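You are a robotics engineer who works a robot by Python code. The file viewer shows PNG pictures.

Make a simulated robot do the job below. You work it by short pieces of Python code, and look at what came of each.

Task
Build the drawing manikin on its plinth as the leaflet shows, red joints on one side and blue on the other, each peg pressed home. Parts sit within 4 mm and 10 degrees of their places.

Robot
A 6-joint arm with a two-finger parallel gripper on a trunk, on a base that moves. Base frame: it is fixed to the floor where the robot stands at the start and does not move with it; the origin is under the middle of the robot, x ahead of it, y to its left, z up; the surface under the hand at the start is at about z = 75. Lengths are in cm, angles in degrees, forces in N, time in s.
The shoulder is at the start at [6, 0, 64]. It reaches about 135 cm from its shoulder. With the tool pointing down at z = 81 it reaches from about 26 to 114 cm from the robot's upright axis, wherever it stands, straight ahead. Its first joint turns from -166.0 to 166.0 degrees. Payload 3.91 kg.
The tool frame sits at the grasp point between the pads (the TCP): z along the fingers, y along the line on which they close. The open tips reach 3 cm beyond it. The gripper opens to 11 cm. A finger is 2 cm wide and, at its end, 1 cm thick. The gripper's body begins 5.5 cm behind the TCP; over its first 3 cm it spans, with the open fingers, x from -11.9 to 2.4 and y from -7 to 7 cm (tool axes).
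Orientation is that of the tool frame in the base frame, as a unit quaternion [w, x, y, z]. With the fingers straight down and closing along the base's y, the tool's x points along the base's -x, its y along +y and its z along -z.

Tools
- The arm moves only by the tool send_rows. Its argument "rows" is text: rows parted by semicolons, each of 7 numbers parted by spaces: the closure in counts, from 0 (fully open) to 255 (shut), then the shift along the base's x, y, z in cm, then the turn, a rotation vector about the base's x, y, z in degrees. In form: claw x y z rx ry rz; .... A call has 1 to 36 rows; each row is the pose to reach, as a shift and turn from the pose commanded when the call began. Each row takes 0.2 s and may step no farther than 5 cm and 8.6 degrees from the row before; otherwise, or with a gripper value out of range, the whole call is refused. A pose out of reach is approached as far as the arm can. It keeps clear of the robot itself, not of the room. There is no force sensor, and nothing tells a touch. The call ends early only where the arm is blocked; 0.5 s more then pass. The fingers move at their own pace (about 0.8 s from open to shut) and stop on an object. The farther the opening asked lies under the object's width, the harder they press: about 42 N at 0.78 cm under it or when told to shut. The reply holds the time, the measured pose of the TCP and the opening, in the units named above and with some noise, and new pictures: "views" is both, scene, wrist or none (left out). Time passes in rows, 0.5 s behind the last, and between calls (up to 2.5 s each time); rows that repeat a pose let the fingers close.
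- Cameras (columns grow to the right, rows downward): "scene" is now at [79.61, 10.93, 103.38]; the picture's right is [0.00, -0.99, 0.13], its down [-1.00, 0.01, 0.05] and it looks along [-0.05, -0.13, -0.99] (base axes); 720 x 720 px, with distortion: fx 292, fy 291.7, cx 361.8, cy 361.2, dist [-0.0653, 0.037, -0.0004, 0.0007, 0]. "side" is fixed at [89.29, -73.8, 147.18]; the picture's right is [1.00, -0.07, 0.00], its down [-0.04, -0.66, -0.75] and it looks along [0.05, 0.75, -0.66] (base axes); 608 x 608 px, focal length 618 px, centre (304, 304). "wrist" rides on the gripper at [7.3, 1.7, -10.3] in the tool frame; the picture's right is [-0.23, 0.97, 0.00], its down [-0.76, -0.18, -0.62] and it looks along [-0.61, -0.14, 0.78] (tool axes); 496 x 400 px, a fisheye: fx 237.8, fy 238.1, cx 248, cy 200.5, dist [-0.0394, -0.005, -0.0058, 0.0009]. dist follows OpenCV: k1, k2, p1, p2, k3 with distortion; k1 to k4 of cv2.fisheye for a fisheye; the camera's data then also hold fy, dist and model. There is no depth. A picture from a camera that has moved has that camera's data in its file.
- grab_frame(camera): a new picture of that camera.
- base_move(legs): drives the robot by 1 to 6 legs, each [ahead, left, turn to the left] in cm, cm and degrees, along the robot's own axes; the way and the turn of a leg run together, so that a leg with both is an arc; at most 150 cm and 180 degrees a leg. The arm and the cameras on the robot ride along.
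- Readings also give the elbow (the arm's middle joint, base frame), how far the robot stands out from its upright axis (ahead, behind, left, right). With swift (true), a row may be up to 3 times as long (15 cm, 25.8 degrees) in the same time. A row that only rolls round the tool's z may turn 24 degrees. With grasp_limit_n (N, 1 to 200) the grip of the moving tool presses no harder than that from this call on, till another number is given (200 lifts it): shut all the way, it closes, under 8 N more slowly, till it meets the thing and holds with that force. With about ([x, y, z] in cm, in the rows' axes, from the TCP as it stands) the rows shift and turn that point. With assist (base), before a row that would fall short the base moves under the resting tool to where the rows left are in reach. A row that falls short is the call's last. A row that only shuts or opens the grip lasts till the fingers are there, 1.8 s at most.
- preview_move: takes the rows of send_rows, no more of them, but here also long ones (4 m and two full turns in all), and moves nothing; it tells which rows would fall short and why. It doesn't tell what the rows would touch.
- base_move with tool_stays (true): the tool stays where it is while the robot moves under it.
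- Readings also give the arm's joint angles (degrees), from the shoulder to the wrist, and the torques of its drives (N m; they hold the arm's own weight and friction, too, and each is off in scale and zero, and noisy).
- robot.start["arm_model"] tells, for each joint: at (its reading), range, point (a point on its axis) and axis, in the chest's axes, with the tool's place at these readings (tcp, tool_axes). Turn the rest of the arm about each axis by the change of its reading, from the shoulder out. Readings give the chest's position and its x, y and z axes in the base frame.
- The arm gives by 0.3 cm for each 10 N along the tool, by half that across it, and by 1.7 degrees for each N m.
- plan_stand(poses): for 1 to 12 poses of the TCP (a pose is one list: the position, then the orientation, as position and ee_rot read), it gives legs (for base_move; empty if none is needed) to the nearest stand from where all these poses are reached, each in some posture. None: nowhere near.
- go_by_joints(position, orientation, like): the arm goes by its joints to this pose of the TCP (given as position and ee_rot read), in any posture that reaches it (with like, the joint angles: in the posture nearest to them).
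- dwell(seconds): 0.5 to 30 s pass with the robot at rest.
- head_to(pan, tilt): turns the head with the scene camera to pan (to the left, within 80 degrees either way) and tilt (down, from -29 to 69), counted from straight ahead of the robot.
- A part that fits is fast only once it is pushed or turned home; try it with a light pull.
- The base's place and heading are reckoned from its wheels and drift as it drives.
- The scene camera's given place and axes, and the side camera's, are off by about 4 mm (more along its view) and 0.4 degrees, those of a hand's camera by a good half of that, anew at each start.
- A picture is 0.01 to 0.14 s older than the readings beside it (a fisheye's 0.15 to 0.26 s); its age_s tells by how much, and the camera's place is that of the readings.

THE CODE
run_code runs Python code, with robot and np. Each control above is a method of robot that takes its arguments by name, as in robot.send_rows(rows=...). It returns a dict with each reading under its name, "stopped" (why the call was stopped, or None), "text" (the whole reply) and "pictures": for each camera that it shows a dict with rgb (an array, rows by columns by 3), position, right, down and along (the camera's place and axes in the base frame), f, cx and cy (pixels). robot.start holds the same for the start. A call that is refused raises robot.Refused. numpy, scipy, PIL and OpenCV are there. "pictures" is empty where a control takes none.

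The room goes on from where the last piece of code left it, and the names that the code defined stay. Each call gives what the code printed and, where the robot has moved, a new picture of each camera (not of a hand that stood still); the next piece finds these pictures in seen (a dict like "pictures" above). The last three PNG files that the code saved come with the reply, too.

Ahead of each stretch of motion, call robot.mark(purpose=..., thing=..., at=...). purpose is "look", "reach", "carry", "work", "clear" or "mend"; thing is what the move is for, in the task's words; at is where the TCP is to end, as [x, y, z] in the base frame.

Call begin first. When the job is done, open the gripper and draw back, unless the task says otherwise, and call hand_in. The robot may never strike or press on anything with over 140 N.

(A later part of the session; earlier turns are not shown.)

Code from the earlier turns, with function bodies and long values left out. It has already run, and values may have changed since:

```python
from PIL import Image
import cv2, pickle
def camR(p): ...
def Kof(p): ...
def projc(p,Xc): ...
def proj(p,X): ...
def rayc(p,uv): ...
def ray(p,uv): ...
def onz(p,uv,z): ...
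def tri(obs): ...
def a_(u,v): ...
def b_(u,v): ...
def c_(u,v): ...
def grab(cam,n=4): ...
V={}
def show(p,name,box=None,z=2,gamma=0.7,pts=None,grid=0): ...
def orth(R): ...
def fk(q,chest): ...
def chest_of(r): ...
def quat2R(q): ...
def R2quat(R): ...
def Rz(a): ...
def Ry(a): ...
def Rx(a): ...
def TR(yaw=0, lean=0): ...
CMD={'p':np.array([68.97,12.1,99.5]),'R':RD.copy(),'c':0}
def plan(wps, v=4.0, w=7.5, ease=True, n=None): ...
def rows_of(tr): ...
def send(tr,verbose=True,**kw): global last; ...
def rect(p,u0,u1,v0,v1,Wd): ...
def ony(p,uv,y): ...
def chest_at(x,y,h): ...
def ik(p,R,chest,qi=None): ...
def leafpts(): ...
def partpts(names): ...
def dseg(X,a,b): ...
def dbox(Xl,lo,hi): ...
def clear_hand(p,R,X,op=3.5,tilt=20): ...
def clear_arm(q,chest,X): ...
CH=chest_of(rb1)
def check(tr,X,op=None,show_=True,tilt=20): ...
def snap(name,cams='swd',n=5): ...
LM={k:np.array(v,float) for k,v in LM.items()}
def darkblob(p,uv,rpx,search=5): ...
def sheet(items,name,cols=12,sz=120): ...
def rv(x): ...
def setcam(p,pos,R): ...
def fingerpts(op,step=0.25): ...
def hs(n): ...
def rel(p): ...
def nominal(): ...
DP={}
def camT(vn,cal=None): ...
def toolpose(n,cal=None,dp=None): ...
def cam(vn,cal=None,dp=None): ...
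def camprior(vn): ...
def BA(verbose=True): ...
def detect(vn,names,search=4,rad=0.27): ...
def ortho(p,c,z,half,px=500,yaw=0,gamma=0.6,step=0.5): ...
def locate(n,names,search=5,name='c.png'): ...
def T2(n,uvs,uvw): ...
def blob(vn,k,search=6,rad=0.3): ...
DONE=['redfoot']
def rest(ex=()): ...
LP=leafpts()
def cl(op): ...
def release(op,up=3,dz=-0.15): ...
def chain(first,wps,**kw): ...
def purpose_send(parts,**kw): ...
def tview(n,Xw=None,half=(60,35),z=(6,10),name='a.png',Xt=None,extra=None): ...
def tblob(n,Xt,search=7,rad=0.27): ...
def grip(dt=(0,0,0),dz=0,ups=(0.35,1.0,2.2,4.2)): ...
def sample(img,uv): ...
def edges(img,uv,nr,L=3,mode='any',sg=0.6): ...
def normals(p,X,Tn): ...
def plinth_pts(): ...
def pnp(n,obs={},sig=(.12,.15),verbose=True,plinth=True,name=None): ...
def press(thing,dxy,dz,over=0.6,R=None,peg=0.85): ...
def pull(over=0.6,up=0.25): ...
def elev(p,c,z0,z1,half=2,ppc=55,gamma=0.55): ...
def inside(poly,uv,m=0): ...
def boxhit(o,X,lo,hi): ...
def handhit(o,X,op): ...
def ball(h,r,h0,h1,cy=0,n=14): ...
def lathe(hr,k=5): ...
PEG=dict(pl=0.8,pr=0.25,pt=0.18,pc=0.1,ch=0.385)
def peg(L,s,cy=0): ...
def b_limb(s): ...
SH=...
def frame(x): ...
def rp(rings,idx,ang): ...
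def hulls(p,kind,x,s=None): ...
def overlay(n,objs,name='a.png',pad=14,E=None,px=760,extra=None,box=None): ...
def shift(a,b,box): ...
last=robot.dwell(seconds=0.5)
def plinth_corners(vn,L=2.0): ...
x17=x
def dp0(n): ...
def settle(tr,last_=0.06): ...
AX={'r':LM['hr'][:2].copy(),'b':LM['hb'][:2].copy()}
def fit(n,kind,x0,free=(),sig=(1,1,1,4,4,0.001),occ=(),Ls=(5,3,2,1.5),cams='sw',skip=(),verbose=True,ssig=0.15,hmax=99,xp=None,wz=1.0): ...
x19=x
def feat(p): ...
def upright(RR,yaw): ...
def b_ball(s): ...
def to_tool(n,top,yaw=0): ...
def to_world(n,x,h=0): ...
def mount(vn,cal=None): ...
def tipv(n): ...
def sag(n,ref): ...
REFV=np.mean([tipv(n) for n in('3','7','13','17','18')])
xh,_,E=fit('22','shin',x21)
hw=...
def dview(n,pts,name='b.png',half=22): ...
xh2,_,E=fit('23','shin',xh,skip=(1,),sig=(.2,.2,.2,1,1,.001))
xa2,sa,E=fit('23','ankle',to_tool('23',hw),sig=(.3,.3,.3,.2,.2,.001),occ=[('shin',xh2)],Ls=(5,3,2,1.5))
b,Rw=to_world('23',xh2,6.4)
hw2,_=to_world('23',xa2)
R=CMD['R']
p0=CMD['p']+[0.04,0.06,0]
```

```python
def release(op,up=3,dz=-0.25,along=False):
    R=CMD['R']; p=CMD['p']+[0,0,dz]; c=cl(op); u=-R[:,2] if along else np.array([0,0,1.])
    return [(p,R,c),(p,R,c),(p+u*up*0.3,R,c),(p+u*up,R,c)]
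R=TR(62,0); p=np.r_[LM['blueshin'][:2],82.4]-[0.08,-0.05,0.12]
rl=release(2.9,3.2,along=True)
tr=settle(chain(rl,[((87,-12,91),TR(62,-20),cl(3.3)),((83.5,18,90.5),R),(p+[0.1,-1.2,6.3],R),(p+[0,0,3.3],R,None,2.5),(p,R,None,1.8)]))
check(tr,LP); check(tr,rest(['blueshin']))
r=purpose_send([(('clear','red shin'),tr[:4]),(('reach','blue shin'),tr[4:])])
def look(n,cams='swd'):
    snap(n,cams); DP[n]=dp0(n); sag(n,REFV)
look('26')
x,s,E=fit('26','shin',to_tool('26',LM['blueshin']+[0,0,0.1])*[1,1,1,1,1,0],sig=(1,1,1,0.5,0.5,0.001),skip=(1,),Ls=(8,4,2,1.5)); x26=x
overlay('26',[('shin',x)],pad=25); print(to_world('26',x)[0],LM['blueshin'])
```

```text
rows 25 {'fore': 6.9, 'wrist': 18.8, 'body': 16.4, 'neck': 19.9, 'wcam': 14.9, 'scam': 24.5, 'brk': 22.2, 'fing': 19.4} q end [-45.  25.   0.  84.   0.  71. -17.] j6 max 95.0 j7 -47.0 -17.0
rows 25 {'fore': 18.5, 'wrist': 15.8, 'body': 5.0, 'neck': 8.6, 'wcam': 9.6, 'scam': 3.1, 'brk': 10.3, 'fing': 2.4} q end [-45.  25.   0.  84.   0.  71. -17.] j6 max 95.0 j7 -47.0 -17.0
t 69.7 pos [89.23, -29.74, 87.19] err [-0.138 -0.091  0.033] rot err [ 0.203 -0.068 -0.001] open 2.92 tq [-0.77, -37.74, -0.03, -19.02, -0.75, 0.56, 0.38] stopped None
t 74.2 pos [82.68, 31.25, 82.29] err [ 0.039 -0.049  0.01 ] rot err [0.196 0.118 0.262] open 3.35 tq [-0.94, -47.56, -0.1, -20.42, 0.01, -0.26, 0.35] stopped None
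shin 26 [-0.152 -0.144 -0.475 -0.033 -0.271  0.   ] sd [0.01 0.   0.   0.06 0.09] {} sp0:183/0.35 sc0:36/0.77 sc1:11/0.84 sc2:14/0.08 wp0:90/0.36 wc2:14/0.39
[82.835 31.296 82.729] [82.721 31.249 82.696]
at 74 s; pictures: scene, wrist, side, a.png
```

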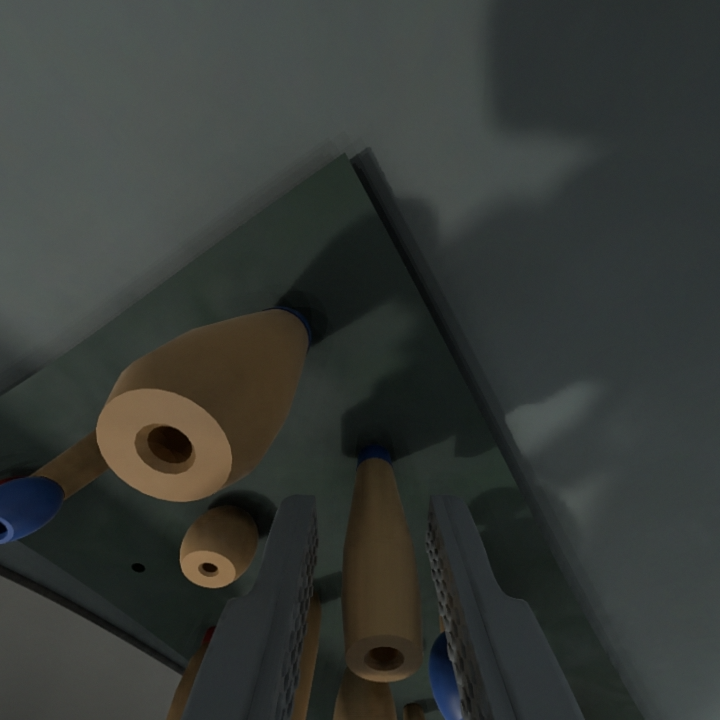

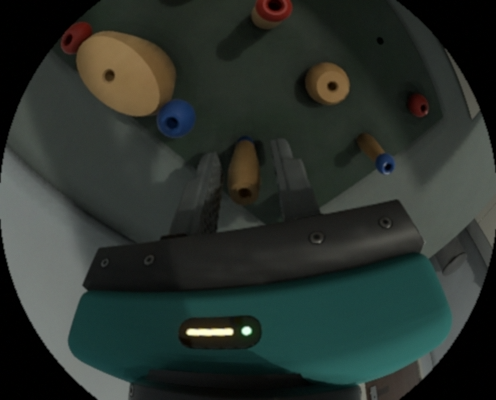

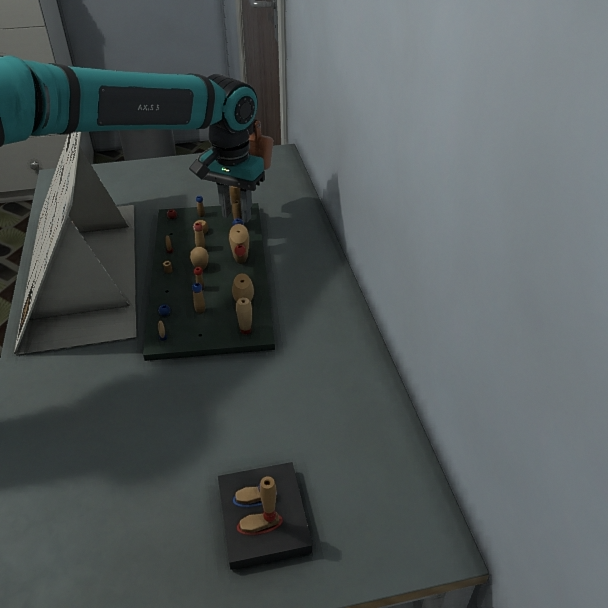

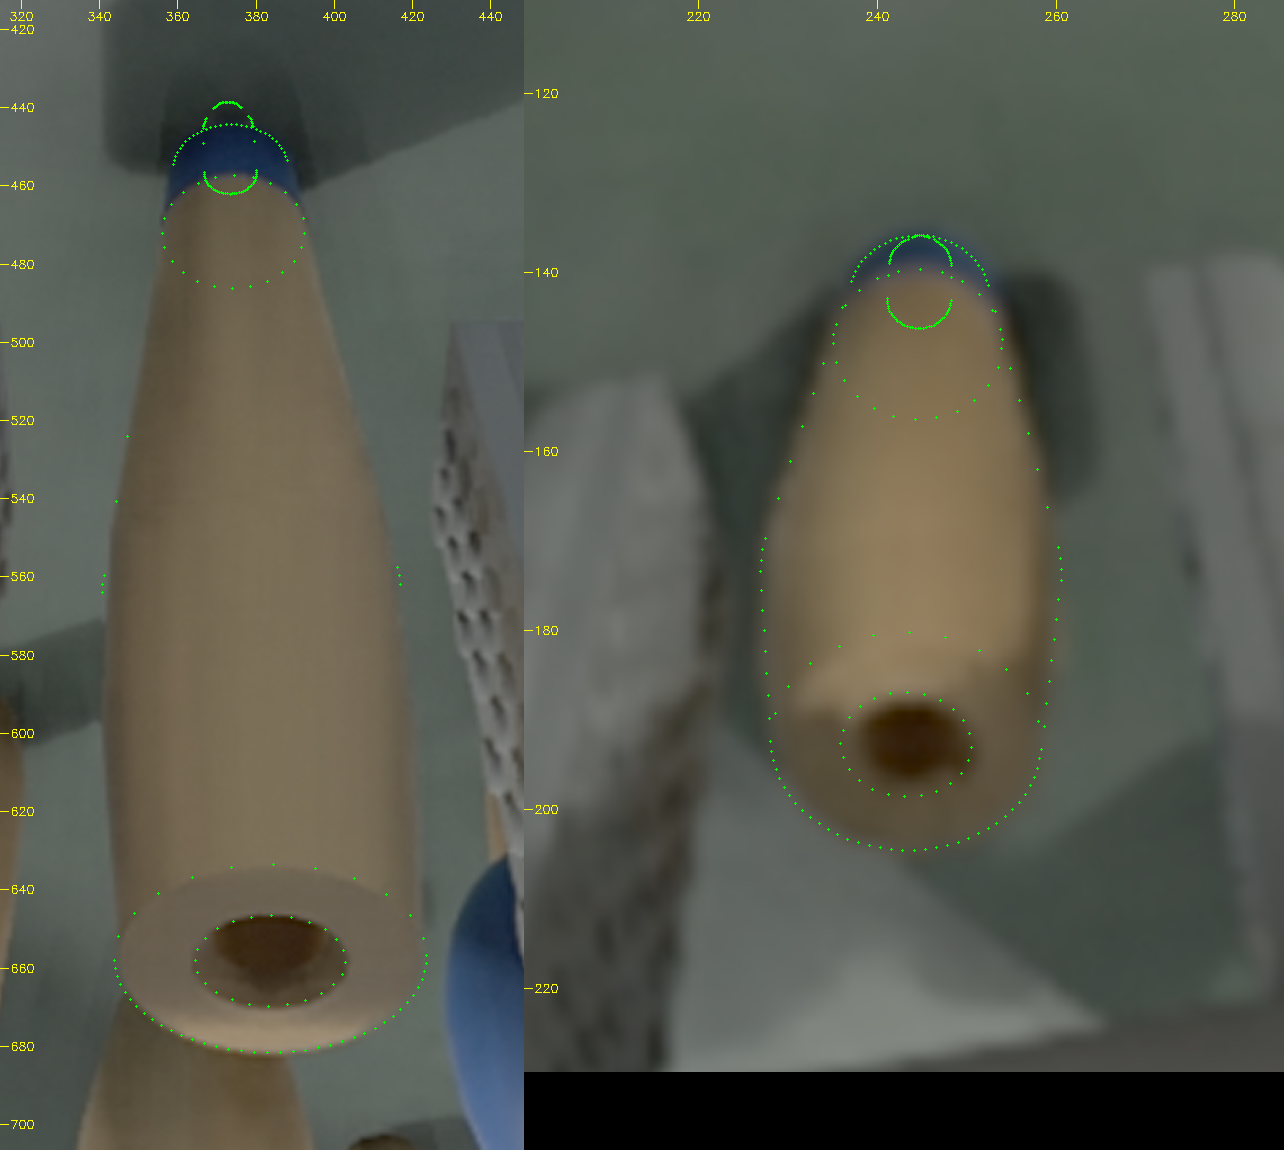

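```python
def b_limb(s):
    hs_=[0,s['L']*0.14,s['L']*0.28,s['L']*0.42,s['L']*0.6,s['L']]; rs=[s['r0'],s['ra'],s['r1'],s['rc'],s['rd'],s['r2']]; rb=np.interp(s['hb'],hs_,rs)
    return [lathe(list(zip(hs_,rs)),4),peg(s['L'],s)],[((0,0,0,s['ch'],s['ch']),'all','s'),((0,0,0,s['r0'],s['r0']),'near','s'),((0,0,s['hb'],rb,rb),'near','sw')]
S_=SH['shin'][1]; S_.update(ra=0.9,r1=0.96,rc=0.94,rd=0.84); SH['shin']=(b_limb,S_)
SH['thigh']=(b_limb,dict(r0=0.97,ra=1.17,r1=1.23,rc=1.2,rd=1.1,r2=0.85,L=6.45,hb=5.55,pl=0.98))
FR=('r0','ra','r1','rc','rd','r2','L','hb')
x26,s,E=fit('26','shin',x26,free=FR,sig=(1,1,1,0.3,0.3,0.001),skip=(1,),ssig=0.05); S_.update(s)
x_,s,E=fit('19','shin',x19,free=FR+('pl',),ssig=0.05)
x_,s,E=fit('17','shin',x17,free=FR,sig=(1,1,1,0.3,0.3,0.001),skip=(1,),ssig=0.05)
g,up=grip((x26[0],x26[1],0),ups=(0.3,0.8,1.4,1.7))
r=purpose_send([(('reach','blue shin'),g)]); look('27','sw')
r=purpose_send([(('carry','blue shin'),up)]); look('28')
x27,_,E=fit('27','shin',[0,0,x26[2],0,0,0],skip=(1,)); x28,_,E=fit('28','shin',x27)
overlay('28',[('shin',x28)],pad=25)
```

```text
shin 26 [-0.195 -0.142 -0.499 -0.008  0.221  0.   ] sd [0.01 0.   0.   0.04 0.12] {'r0': 0.77, 'ra': 0.913, 'r1': 0.96, 'rc': 0.919, 'rd': 0.774, 'r2': 0.586, 'L': 6.369, 'hb': 5.435} sp0:187/0.11 sc0:36/0.37 sc1:12/0.12 sc2:14/0.05 wp0:97/0.26 wc2:14/0.25
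shin 19 [  3.567  -0.355   1.672  -0.448 -45.554  -0.   ] sd [0.01 0.   0.01 0.06 0.31] {'r0': 0.777, 'ra': 0.918, 'r1': 0.973, 'rc': 0.919, 'rd': 0.888, 'r2': 0.585, 'L': 6.277, 'hb': 5.381, 'pl': 0.964} sp0:144/0.11 sp1:43/0.06 sc2:14/0.09 wp0:90/0.37 wc2:5/0.46
shin 17 [-0.051  0.06  -0.108  0.019  0.351  0.   ] sd [0.01 0.   0.   0.04 0.13] {'r0': 0.772, 'ra': 0.918, 'r1': 0.973, 'rc': 0.942, 'rd': 0.816, 'r2': 0.622, 'L': 6.311, 'hb': 5.392} sp0:175/0.12 sc0:35/0.41 sc1:14/0.11 sc2:13/0.15 wp0:102/0.22 wc2:10/0.55
t 76.5 pos [82.86, 31.48, 82.2] err [ 0.002  0.076 -0.08 ] rot err [0.236 0.275 0.262] open 1.81 tq [-0.5, -48.05, -0.2, -21.04, -0.15, -0.33, 0.37] stopped None
t 77.7 pos [82.92, 31.41, 84.08] err [0.062 0.006 0.1  ] rot err [0.354 0.079 0.262] open 1.81 tq [-0.67, -47.75, -0.04, -20.96, 0.06, -0.09, 0.32] stopped None
shin 27 [ 0.053  0.011 -0.56   0.808  0.062  0.   ] sd [0.01 0.   0.   0.05 0.07] {} sp0:167/0.28 sc0:36/0.47 sc1:14/0.18 sc2:14/0.06 wp0:78/0.41 wc2:14/0.37
shin 28 [ 0.044 -0.001 -0.555  0.5    0.349  0.   ] sd [0.01 0.   0.   0.05 0.07] {} sp0:147/0.29 sp1:34/0.38 sc0:36/0.45 sc1:13/0.07 sc2:14/0.08 wp0:79/0.49 wc2:14/0.35
at 78 s; pictures: scene, wrist, side, a.png
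```

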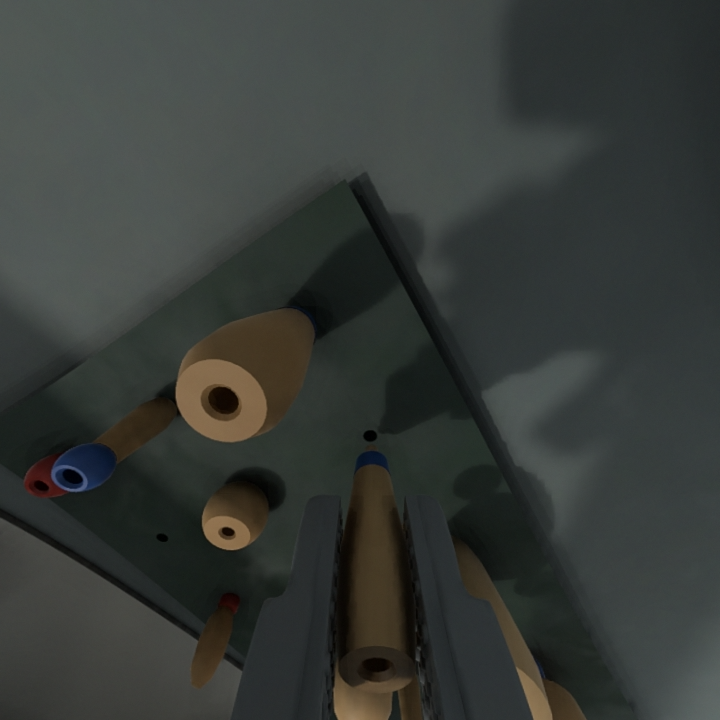

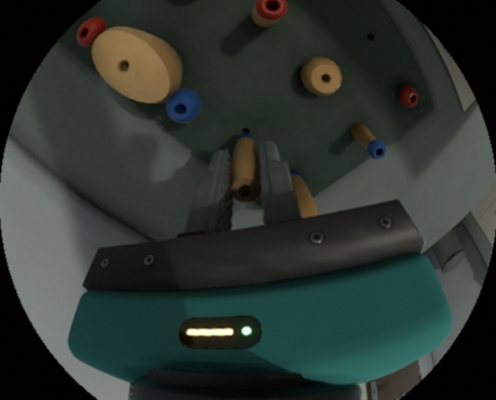

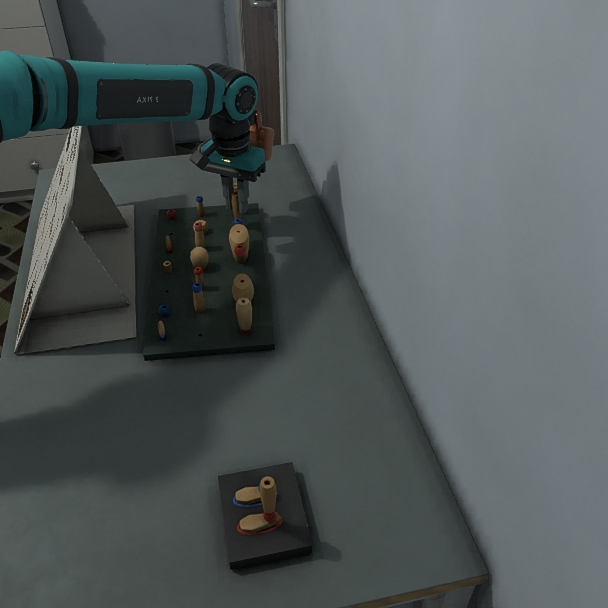

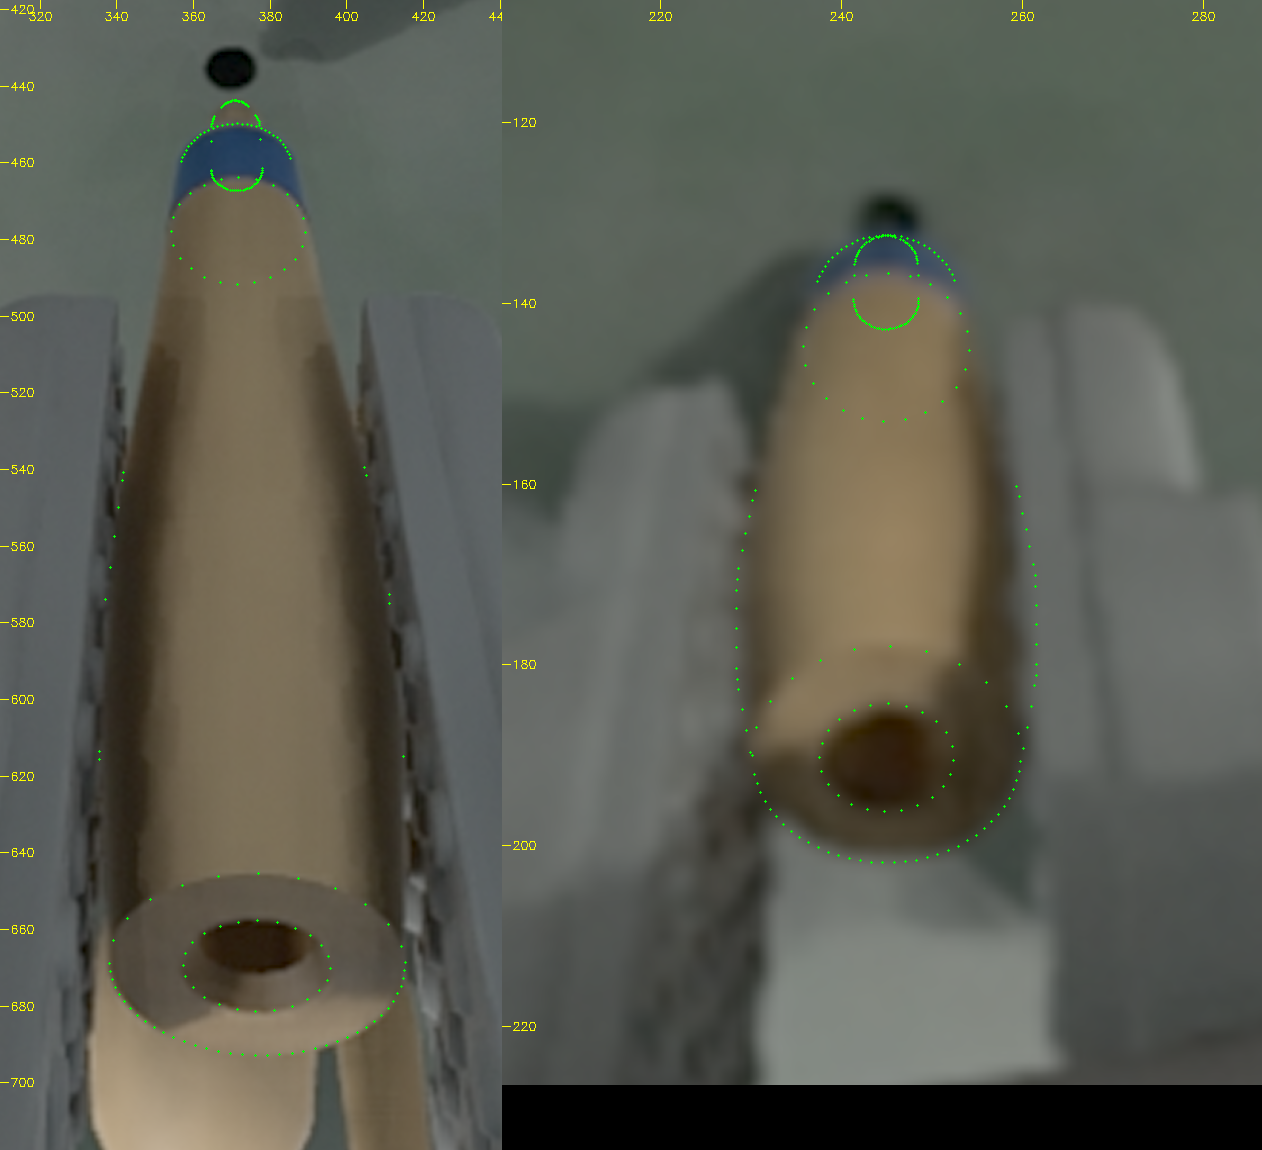

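```python
PEG['ch']=0.398; S_.update(rd=0.82,L=6.3,hb=5.4,pl=0.97,r2=0.595,r1=0.965,rc=0.925,r0=0.772,ra=0.915)
x28,_,E=fit('28','shin',x28); tt,RR=frame(x28); tip=tt+RR[:,2]*(S_['L']+S_['pl']); print('tip',tip,'tray hole',T2('28',(369.6,435.3),(245,130)))
BUILT=[]
def column(xy,z0,z1,r): return np.array([(xy[0]+r*np.cos(a),xy[1]+r*np.sin(a),z) for a in np.arange(12)*np.pi/6 for z in np.arange(z1,z0,-0.5)])
BUILT.append(column(AX['r'],79,85.6,0.97)); DONE.append('blueshin')
R=TR(62,0); p=np.r_[AX['b'],79.15+1.0]-R@tip-[0.0,-0.03,0.05]; print(p)
p0=CMD['p']
tr=settle(plan([(p0+[0.2,-0.3,5.5],R),((84,24,92.3),R),((85.5,-3,92.3),R),(p+[-0.3,4.0,2.3],R),(p,R,None,1.8)]))
def heldcheck(tr,pts,X,r=0.0):
    return round(min(np.linalg.norm((q+pts@Q.T)[:,None]-X[None],axis=2).min() for (a,A,_),(b,B,_) in zip([(CMD['p'],CMD['R'],0)]+tr[:-1],tr) for q,Q in[(a+(b-a)*u,B) for u in(0.33,0.66,1)])-r,1)
axis_pts=tt+np.outer(np.linspace(0,7.2,8),RR[:,2])
check(tr,LP); check(tr,rest(),op=1.8); check(tr+[(p-[0,0,2],R,255)],np.vstack(BUILT),op=2.7); print('held',heldcheck(tr,axis_pts,rest(),0.9))
r=purpose_send([(('carry','blue shin'),tr)]); look('29')
xh,_,E=fit('29','shin',x28)
xa,sa,E=fit('29','ankle',to_tool('29',np.r_[AX['b'],79.12]),free=('rb','hc'),sig=(.5,.5,.5,.2,.2,.001),occ=[('shin',xh)],Ls=(6,4,2,1.5),ssig=0.02)
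overlay('29',[('shin',xh),('ankle',xa,sa)],pad=12,box=[xa[:3]+[0,0,1.3],xa[:3]+[0,1,0],xa[:3]-[0,1,0],xa[:3]-[0,0,3]])
tipw,Rw=to_world('29',xh,S_['L']+S_['pl']); hw,_=to_world('29',xa); print('tip',tipw,'hole',hw,'diff',tipw-hw,'axis',Rw[:,2])
```

```text
shin 28 [ 0.053 -0.002 -0.551  0.512  0.124 -0.   ] sd [0.01 0.   0.   0.05 0.07] {} sp0:142/0.36 sp1:25/0.31 sc0:35/0.13 sc1:13/0.17 sc2:14/0.14 wp0:77/0.58 wc2:14/0.35
tip [ 0.069 -0.067  6.719] tray hole (array([ 0.112, -0.047,  7.73 ]), [0.5, 0.3])
[ 86.78  -29.528  86.819]
rows 21 {'fore': 9.0, 'wrist': 19.7, 'body': 15.8, 'neck': 19.7, 'wcam': 15.2, 'scam': 23.8, 'brk': 21.9, 'fing': 21.7} q end [  2.   5.   0. 107.  -0.  69. -64.] j6 max 79.0 j7 -64.0 -17.0
rows 21 {'fore': 22.3, 'wrist': 20.0, 'body': 9.2, 'neck': 12.6, 'wcam': 13.8, 'scam': 7.2, 'brk': 14.6, 'fing': 2.8} q end [  2.   5.   0. 107.  -0.  69. -64.] j6 max 79.0 j7 -64.0 -17.0
rows 22 {'fore': 18.9, 'wrist': 15.4, 'body': 4.7, 'neck': 8.0, 'wcam': 8.9, 'scam': 8.7, 'brk': 10.5, 'fing': 1.2} q end [  2.   5.   0. 108.  -0.  67. -64.] j6 max 79.0 j7 -64.0 -17.0
held 1.6
t 82.7 pos [86.82, -29.69, 86.87] err [ 0.04  -0.162  0.051] rot err [0.354 0.079 0.262] open 1.78 tq [-1.19, -27.09, -0.09, -20.55, 0.02, -0.1, 0.4] stopped None
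shin 29 [ 0.061  0.004 -0.469  0.455 -0.106 -0.   ] sd [0.01 0.   0.   0.06 0.07] {} sp0:136/0.34 sp1:30/0.31 sc0:34/0.10 sc1:14/0.24 sc2:13/0.16 wp0:80/0.51 wc2:14/0.11
ankle 29 [ 0.024 -0.001  7.583  0.175  0.194 62.292] sd [0.01 0.01 0.02 0.2  0.21] {'rb': 0.775, 'hc': 0.678} sp0:91/0.10 sc0:17/0.43 sc1:14/0.13 wp0:63/0.34
tip [ 86.851 -29.715  80.124] hole [ 86.815 -29.665  79.342] diff [ 0.037 -0.05   0.782] axis [ 0.007  0.003 -1.   ]
at 83 s; pictures: scene, wrist, side, a.png
```

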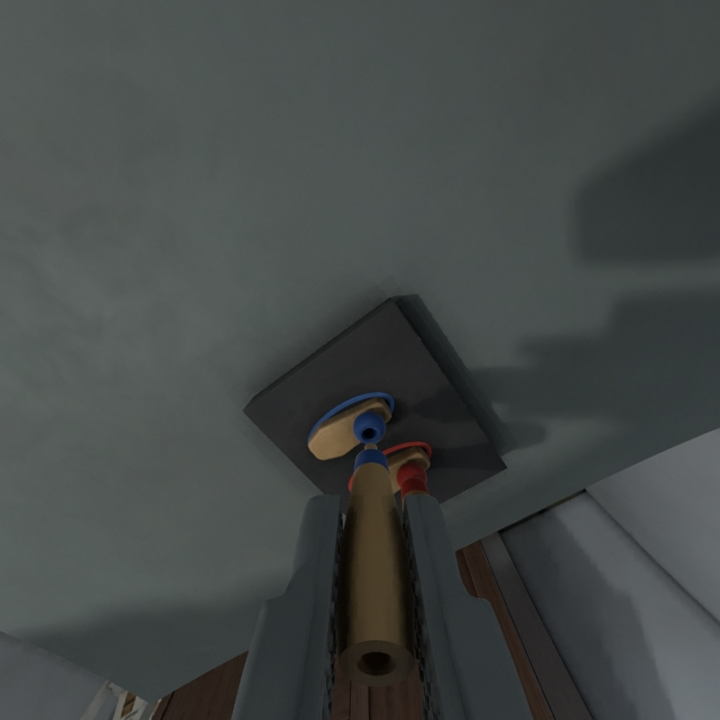

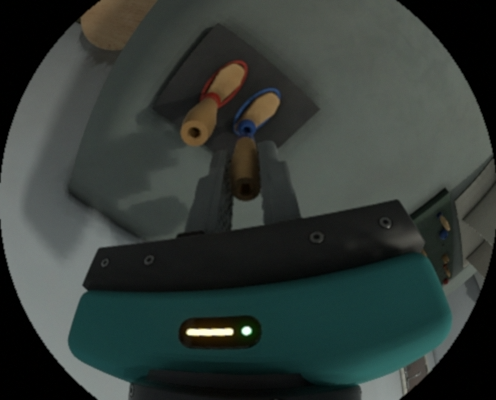

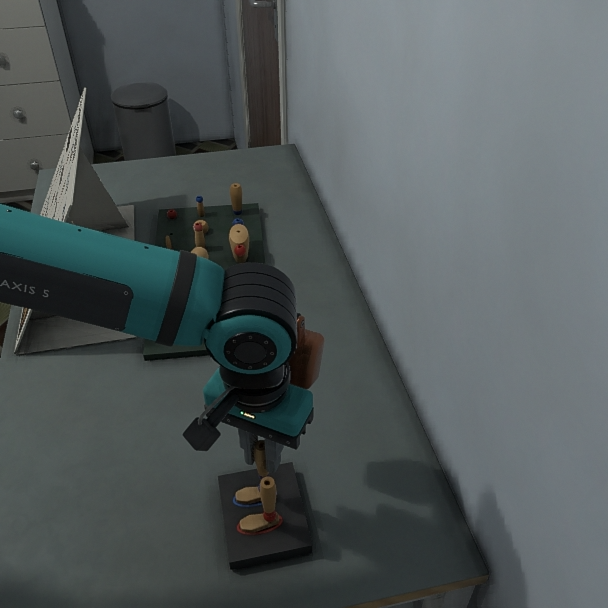

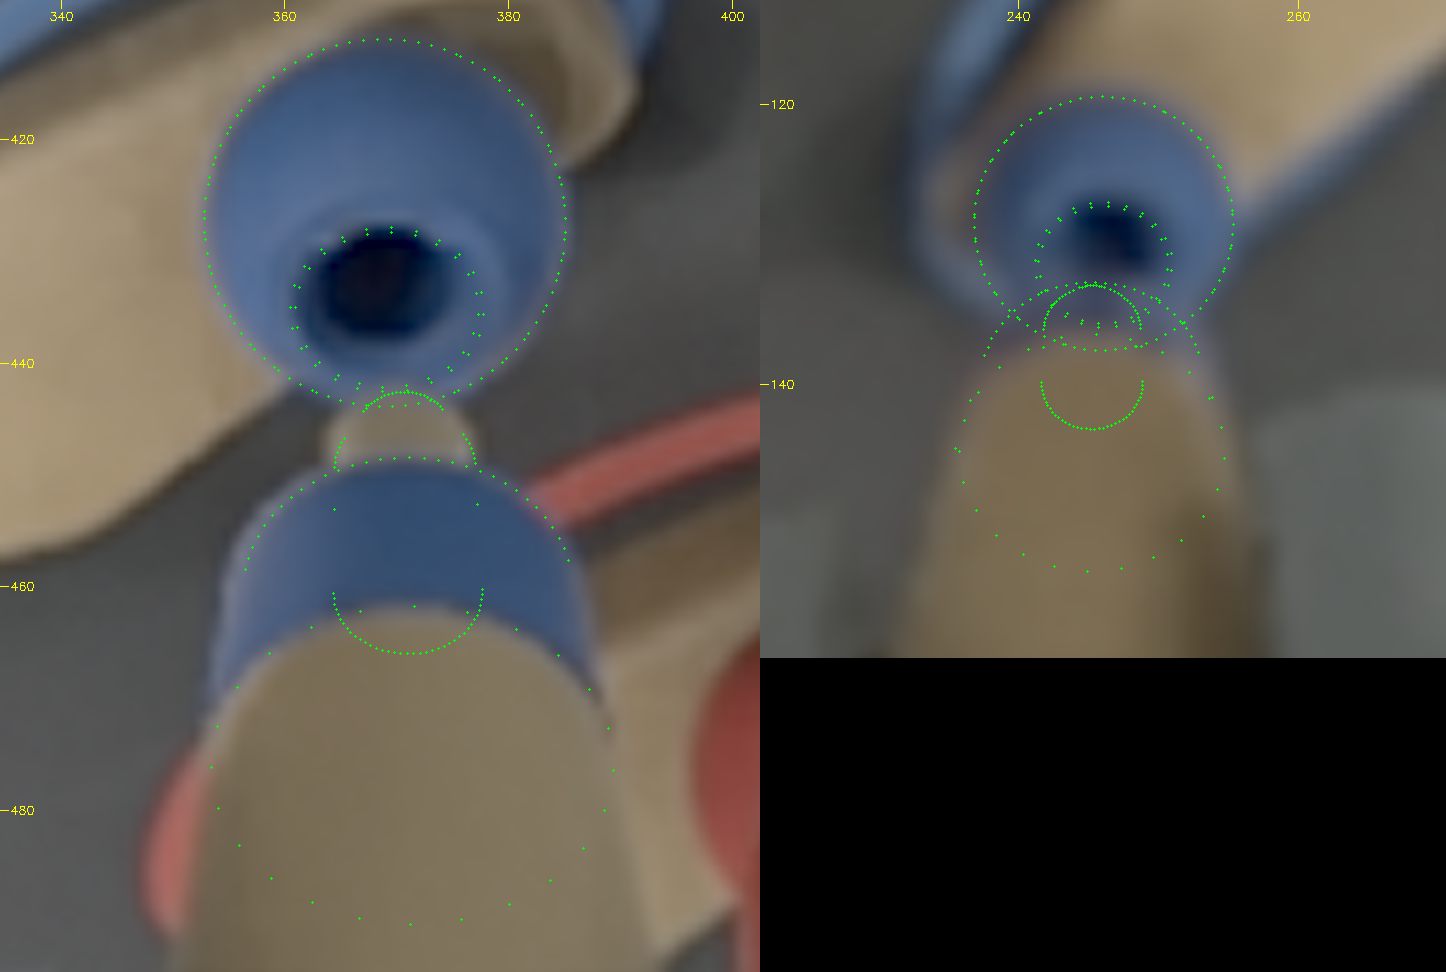

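```python
def press(thing,dxy,dz,over=0.42,R=None,peg=0.87):
    R=CMD['R'] if R is None else R; p0=CMD['p']+np.r_[dxy,0]; free=dz-peg
    zs=[free*0.4,free*0.85,free+0.17,free+0.45,free+0.75,dz+over*0.55,dz+over]
    robot.mark(purpose='work',thing=thing,at=[float(x) for x in (p0-[0,0,dz]).round(1)])
    return send([(p0-[0,0,z],R,255) for z in zs])
r=press('blue shin',(-0.02,0.04),1.72); look('30')
xh2,_,E=fit('30','shin',xh,skip=(1,),hmax=5.6,sig=(.3,.3,.3,1,1,.001))
Image.fromarray(np.hstack([show(V['s30'],None,(335,425,445,520),7,0.55,grid=10),cv2.resize(show(V['w30'],None,(185,95,275,173),8.5,0.55,grid=10),(770,665))])).save('a.png')
xr,_,E=fit('30','shin',to_tool('30',np.r_[AX['r'],85.6])*[1,1,1,1,1,0],skip=(1,),cams='w',sig=(.1,.1,.3,.5,.5,.001),hmax=5.6)
print('blue top',to_world('30',xh2)[0],'red top',to_world('30',xr)[0])
```

```text
t 84.3 pos [86.82, -29.46, 85.12] err [0.06  0.028 0.441] rot err [0.295 0.177 0.262] open 1.77 tq [-2.25, -22.97, 0.07, -16.34, 0.5, -0.24, 0.34] stopped None
shin 30 [ 0.056  0.004 -0.469  0.303  0.256 -0.   ] sd [0.01 0.   0.   0.06 0.08] {} sp0:106/0.30 sc0:35/0.15 sc1:13/0.18 sc2:13/0.08 wp0:58/0.40 wc2:14/0.19
shin 30 [ 3.184 -2.2   -0.573  0.249 -0.055 -0.   ] sd [0.03 0.03 0.06 0.23 0.23] {} wp0:72/0.09 wc2:14/0.08
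blue top [ 86.719 -29.631  85.469] red top [ 87.219 -33.425  85.559]
at 84 s; pictures: scene, wrist, side, a.png
```

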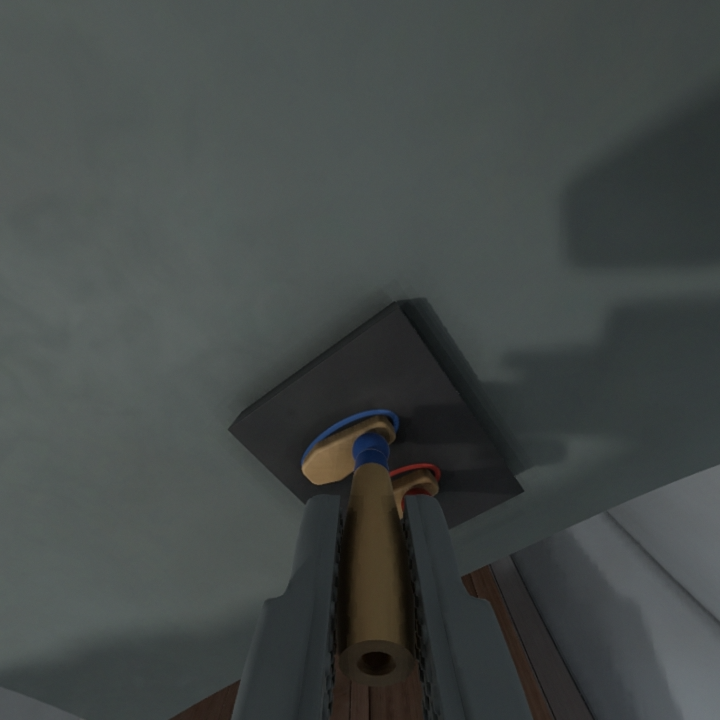

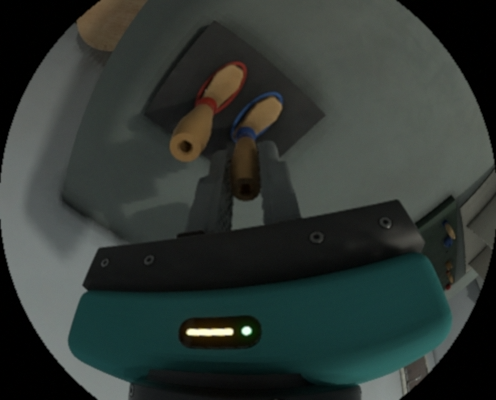

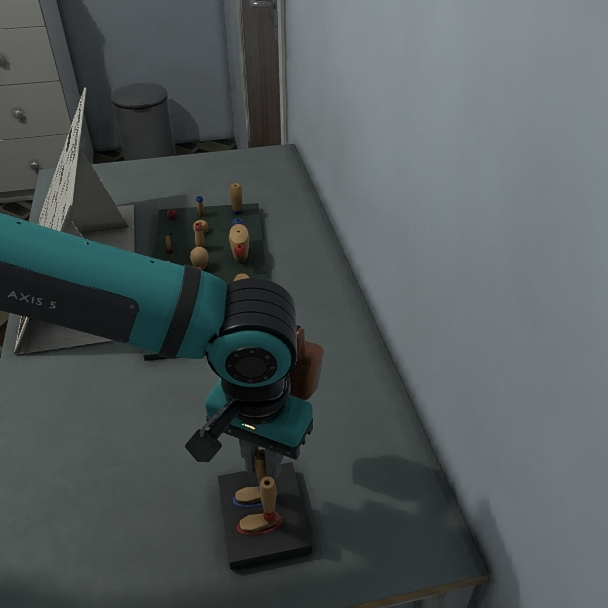

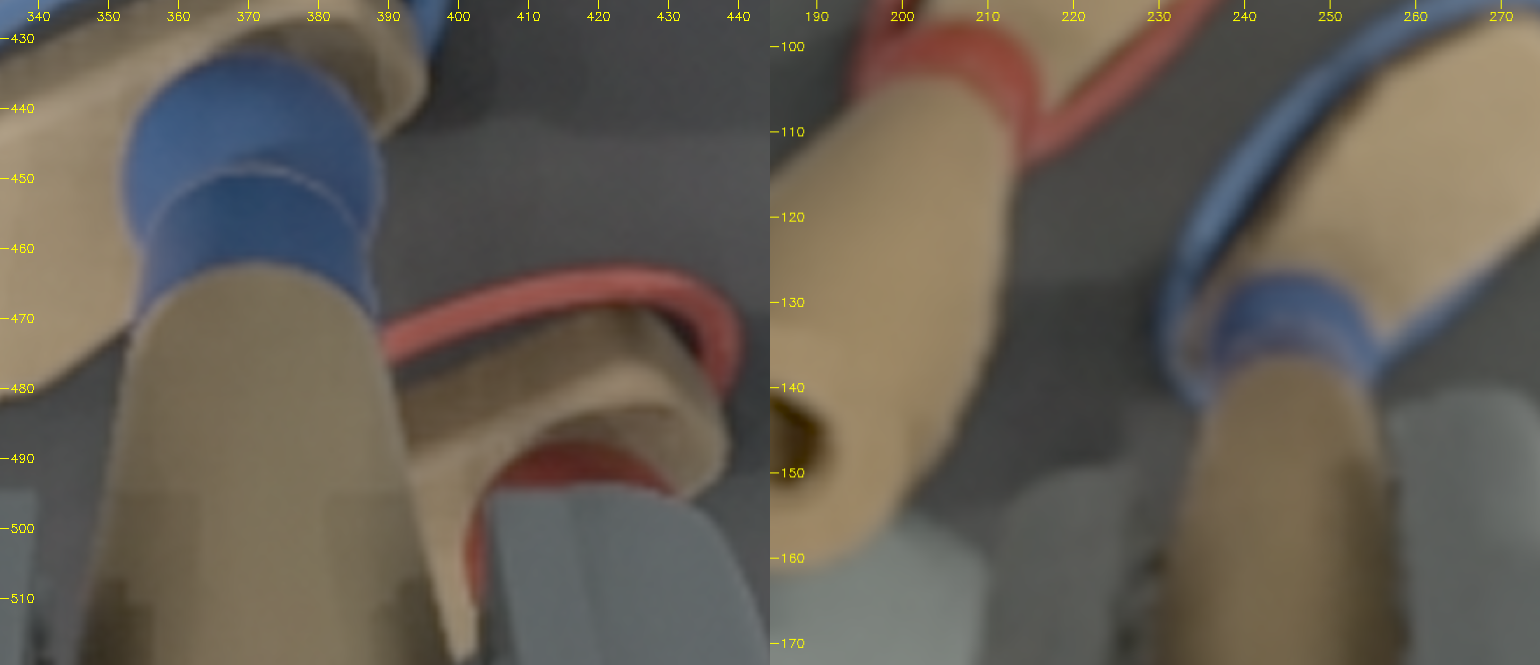

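```python
def pullcheck(thing,n_prev,n,over=0.4,up=0.25):
    R=CMD['R']; p0=CMD['p'].copy(); z0=last['position'][2]; tq0=np.array(last['joint torques'])
    robot.mark(purpose='work',thing=thing,at=[float(x) for x in (p0+[0,0,over]).round(1)])
    r=send([(p0+[0,0,z],R,255) for z in(over*0.9,over+up*0.9,over+up)]); look(n)
    print('rise by readings',round(r['position'][2]-z0,2),'by cameras',round(toolpose(n)[0][2]-toolpose(n_prev)[0][2],2),'torque change',(np.array(r['joint torques'])-tq0).round(1))
    return r
r=pullcheck('blue shin','30','31'); print(shift(V['s30'],V['s31'],(300,405,400,470)),shift(V['s30'],V['s31'],(335,640,415,695)))
BUILT.append(column(AX['b'],79,85.6,0.97))
for n in('blueknee','redknee'):
    for yaw,lean in[(3,-8),(3,-12),(-20,-10),(-40,-12),(25,-8),(25,-12),(130,12),(130,20),(150,14)]:
        R=TR(yaw,lean); p=np.r_[LM[n][:2],77.2]-R@[0,0,2.45]; q,e=ik(p,R,CH); X=rest([n])
        a={**clear_arm(q,CH,LP),**clear_hand(p,R,LP)}; a2=clear_hand(p+[0,0,8],R,LP); b=clear_hand(p,R,X,3.0)
        print(n,yaw,lean,'leaf',min(a,key=a.get),round(min(a.values()),1),'above',round(min(a2.values()),1),'parts',min(b,key=b.get),round(min(b.values()),1))
```

```text
t 85.2 pos [86.7, -29.45, 85.31] err [-0.06   0.038 -0.019] rot err [0.039 0.157 0.36 ] open 1.78 tq [-1.97, -27.0, -0.05, -20.09, 0.42, 0.09, 0.38] stopped None
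rise by readings 0.19 by cameras 0.41 torque change [ 0.3 -4.  -0.1 -3.8 -0.1  0.3  0. ]
(array([ 0.84, -0.37], dtype=float32), 0.956) (array([-0.06, -0.82], dtype=float32), 0.992)
blueknee 3 -8 leaf fore 1.4 above 1.3 parts scam 0.5
blueknee 3 -12 leaf fore 2.1 above 2.3 parts scam 0.2
blueknee -20 -10 leaf fore 1.9 above 2.6 parts scam 0.7
blueknee -40 -12 leaf fore 2.3 above 4.5 parts scam 1.0
blueknee 25 -8 leaf fore 1.2 above 0.7 parts scam 0.7
blueknee 25 -12 leaf fore 1.7 above 1.6 parts scam 0.4
blueknee 130 12 leaf scam 1.5 above 1.2 parts fing 1.5
blueknee 130 20 leaf scam 1.8 above 2.4 parts fing 1.2
blueknee 150 14 leaf scam 0.9 above 0.0 parts fing 1.7
redknee 3 -8 leaf fore 2.4 above 4.2 parts scam 0.8
redknee 3 -12 leaf fore 2.8 above 5.2 parts scam 0.0
redknee -20 -10 leaf fore 2.5 above 5.6 parts scam 0.9
redknee -40 -12 leaf fore 2.3 above 7.4 parts scam 0.8
redknee 25 -8 leaf fore 2.3 above 3.6 parts scam 0.9
redknee 25 -12 leaf fore 2.6 above 4.5 parts scam 0.6
redknee 130 12 leaf fore 2.1 above 4.2 parts fing 1.9
redknee 130 20 leaf fore 2.3 above 5.4 parts fing 1.6
redknee 150 14 leaf fore 2.7 above 2.9 parts fing 2.3
at 85 s; pictures: scene, wrist, side
```

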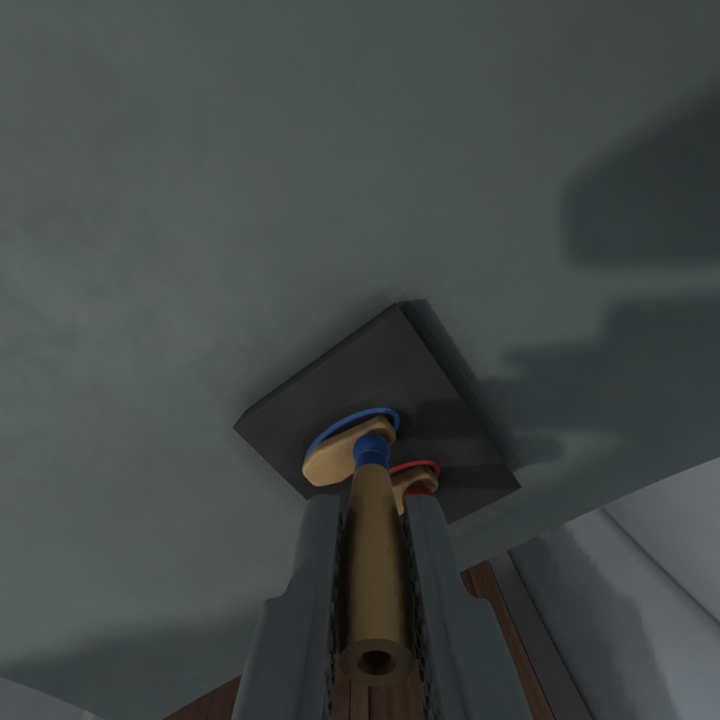

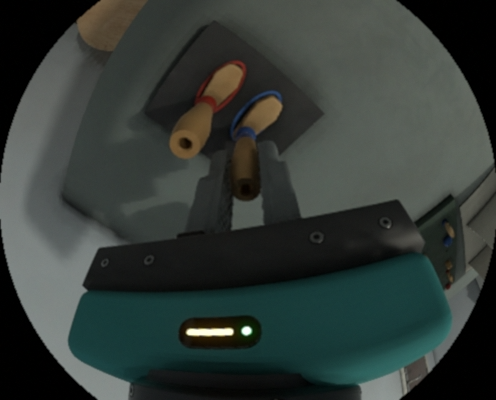

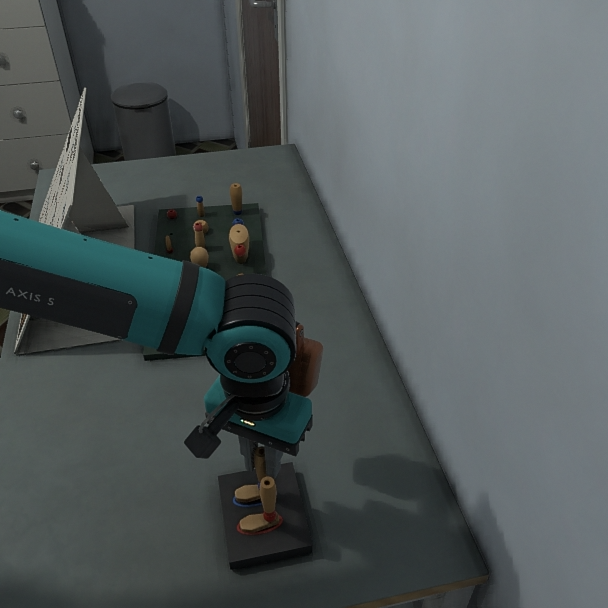

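```python
Image.fromarray(np.hstack([show(V[k],None,(295,395,445,505),5,0.55,grid=10) for k in('s30','s31')])).save('a.png')
Image.fromarray(np.hstack([show(V[k],None,(225,470,290,540),11,0.55,grid=10) for k in('d30','d31')])).save('b.png')
for n in('29','30','31'):
    t,R=pnp(n,{}); xa_,_,E=fit(n,'ankle',to_tool(n,np.r_[AX['b'],79.15]),sig=(.3,.3,.3,.2,.2,.001),occ=[('shin',xh2)],Ls=(5,3,2,1.5)); print('  ankle top',to_world(n,xa_)[0],'shin top',to_world(n,xh2)[0])
```

```text
pnp 29 vis-cmd [ 0.102 -0.194  0.056] [0.619 0.124 0.286] res [] edges {'s': 29, 'w': 49} 0.23
ankle 29 [ 0.096  0.005  7.66   0.376 -7.63  62.286] sd [0.02 0.01 0.02 0.2  0.99] {} sp0:100/0.28 sc0:18/0.56 sc1:10/0.66 wp0:58/0.42
  ankle top [ 86.816 -29.722  79.215] shin top [ 86.853 -29.775  87.344]
pnp 30 vis-cmd [ 0.036 -0.096  0.325] [ 0.225 -0.025  0.324] res [] edges {'s': 41, 'w': 47} 0.18
ankle 30 [ 0.058 -0.03   5.945  0.083  0.21  62.324] sd [0.01 0.01 0.02 0.2  0.2 ] {} sp0:68/0.33 wp0:47/0.12
  ankle top [ 86.799 -29.626  79.058] shin top [ 86.767 -29.633  85.472]
pnp 31 vis-cmd [ 0.034  0.013 -0.009] [-0.01   0.074  0.299] res [] edges {'s': 40, 'w': 43} 0.19
ankle 31 [ 0.089 -0.034  5.897  0.061 -0.043 62.299] sd [0.01 0.01 0.02 0.2  0.2 ] {} sp0:67/0.26 wp0:51/0.11
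  ankle top [ 86.775 -29.571  79.422] shin top [ 86.766 -29.523  85.788]
at 85 s; pictures: a.png, b.png
```

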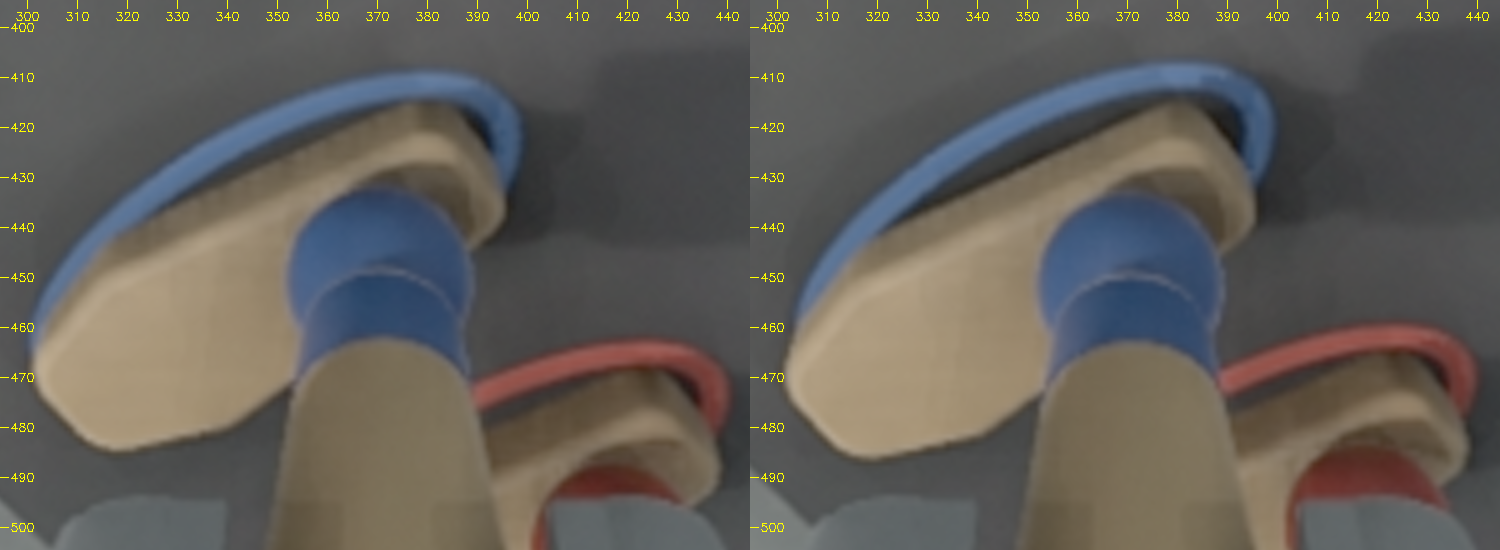

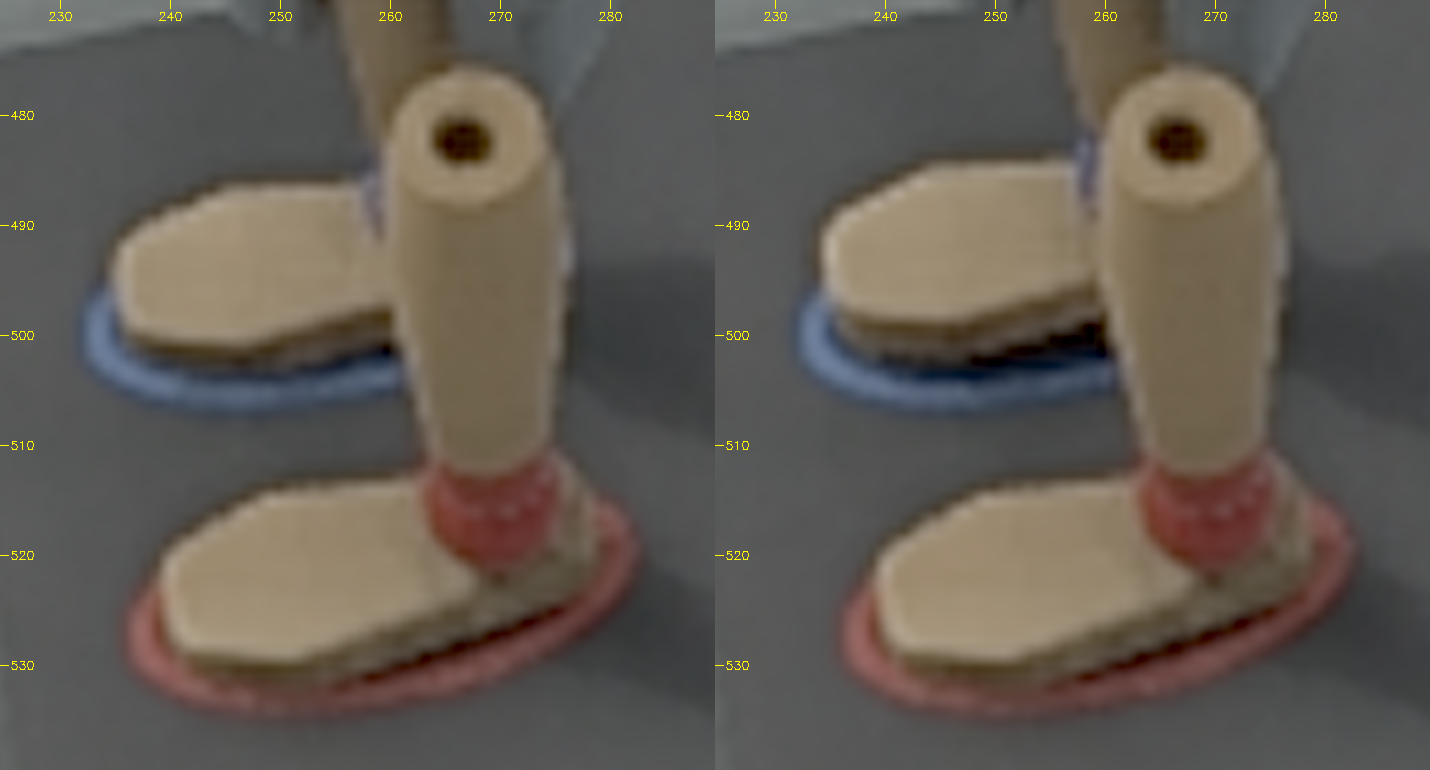

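```python
c=np.r_[(AX['r']+AX['b'])/2,0]-Rz(8.6)@[1.2,0,0]
Image.fromarray(np.hstack([ortho(cam('s18'),c,77.8,4,700,8.6),ortho(cam('w18'),c,77.8,4,700,8.6)])).save('a.png')
Image.fromarray(np.hstack([ortho(cam('s31'),c,78.13,4,700,8.6),ortho(cam('w31'),c,78.13,4,700,8.6)])).save('b.png')
```

```text
at 85 s; pictures: a.png, b.png
```

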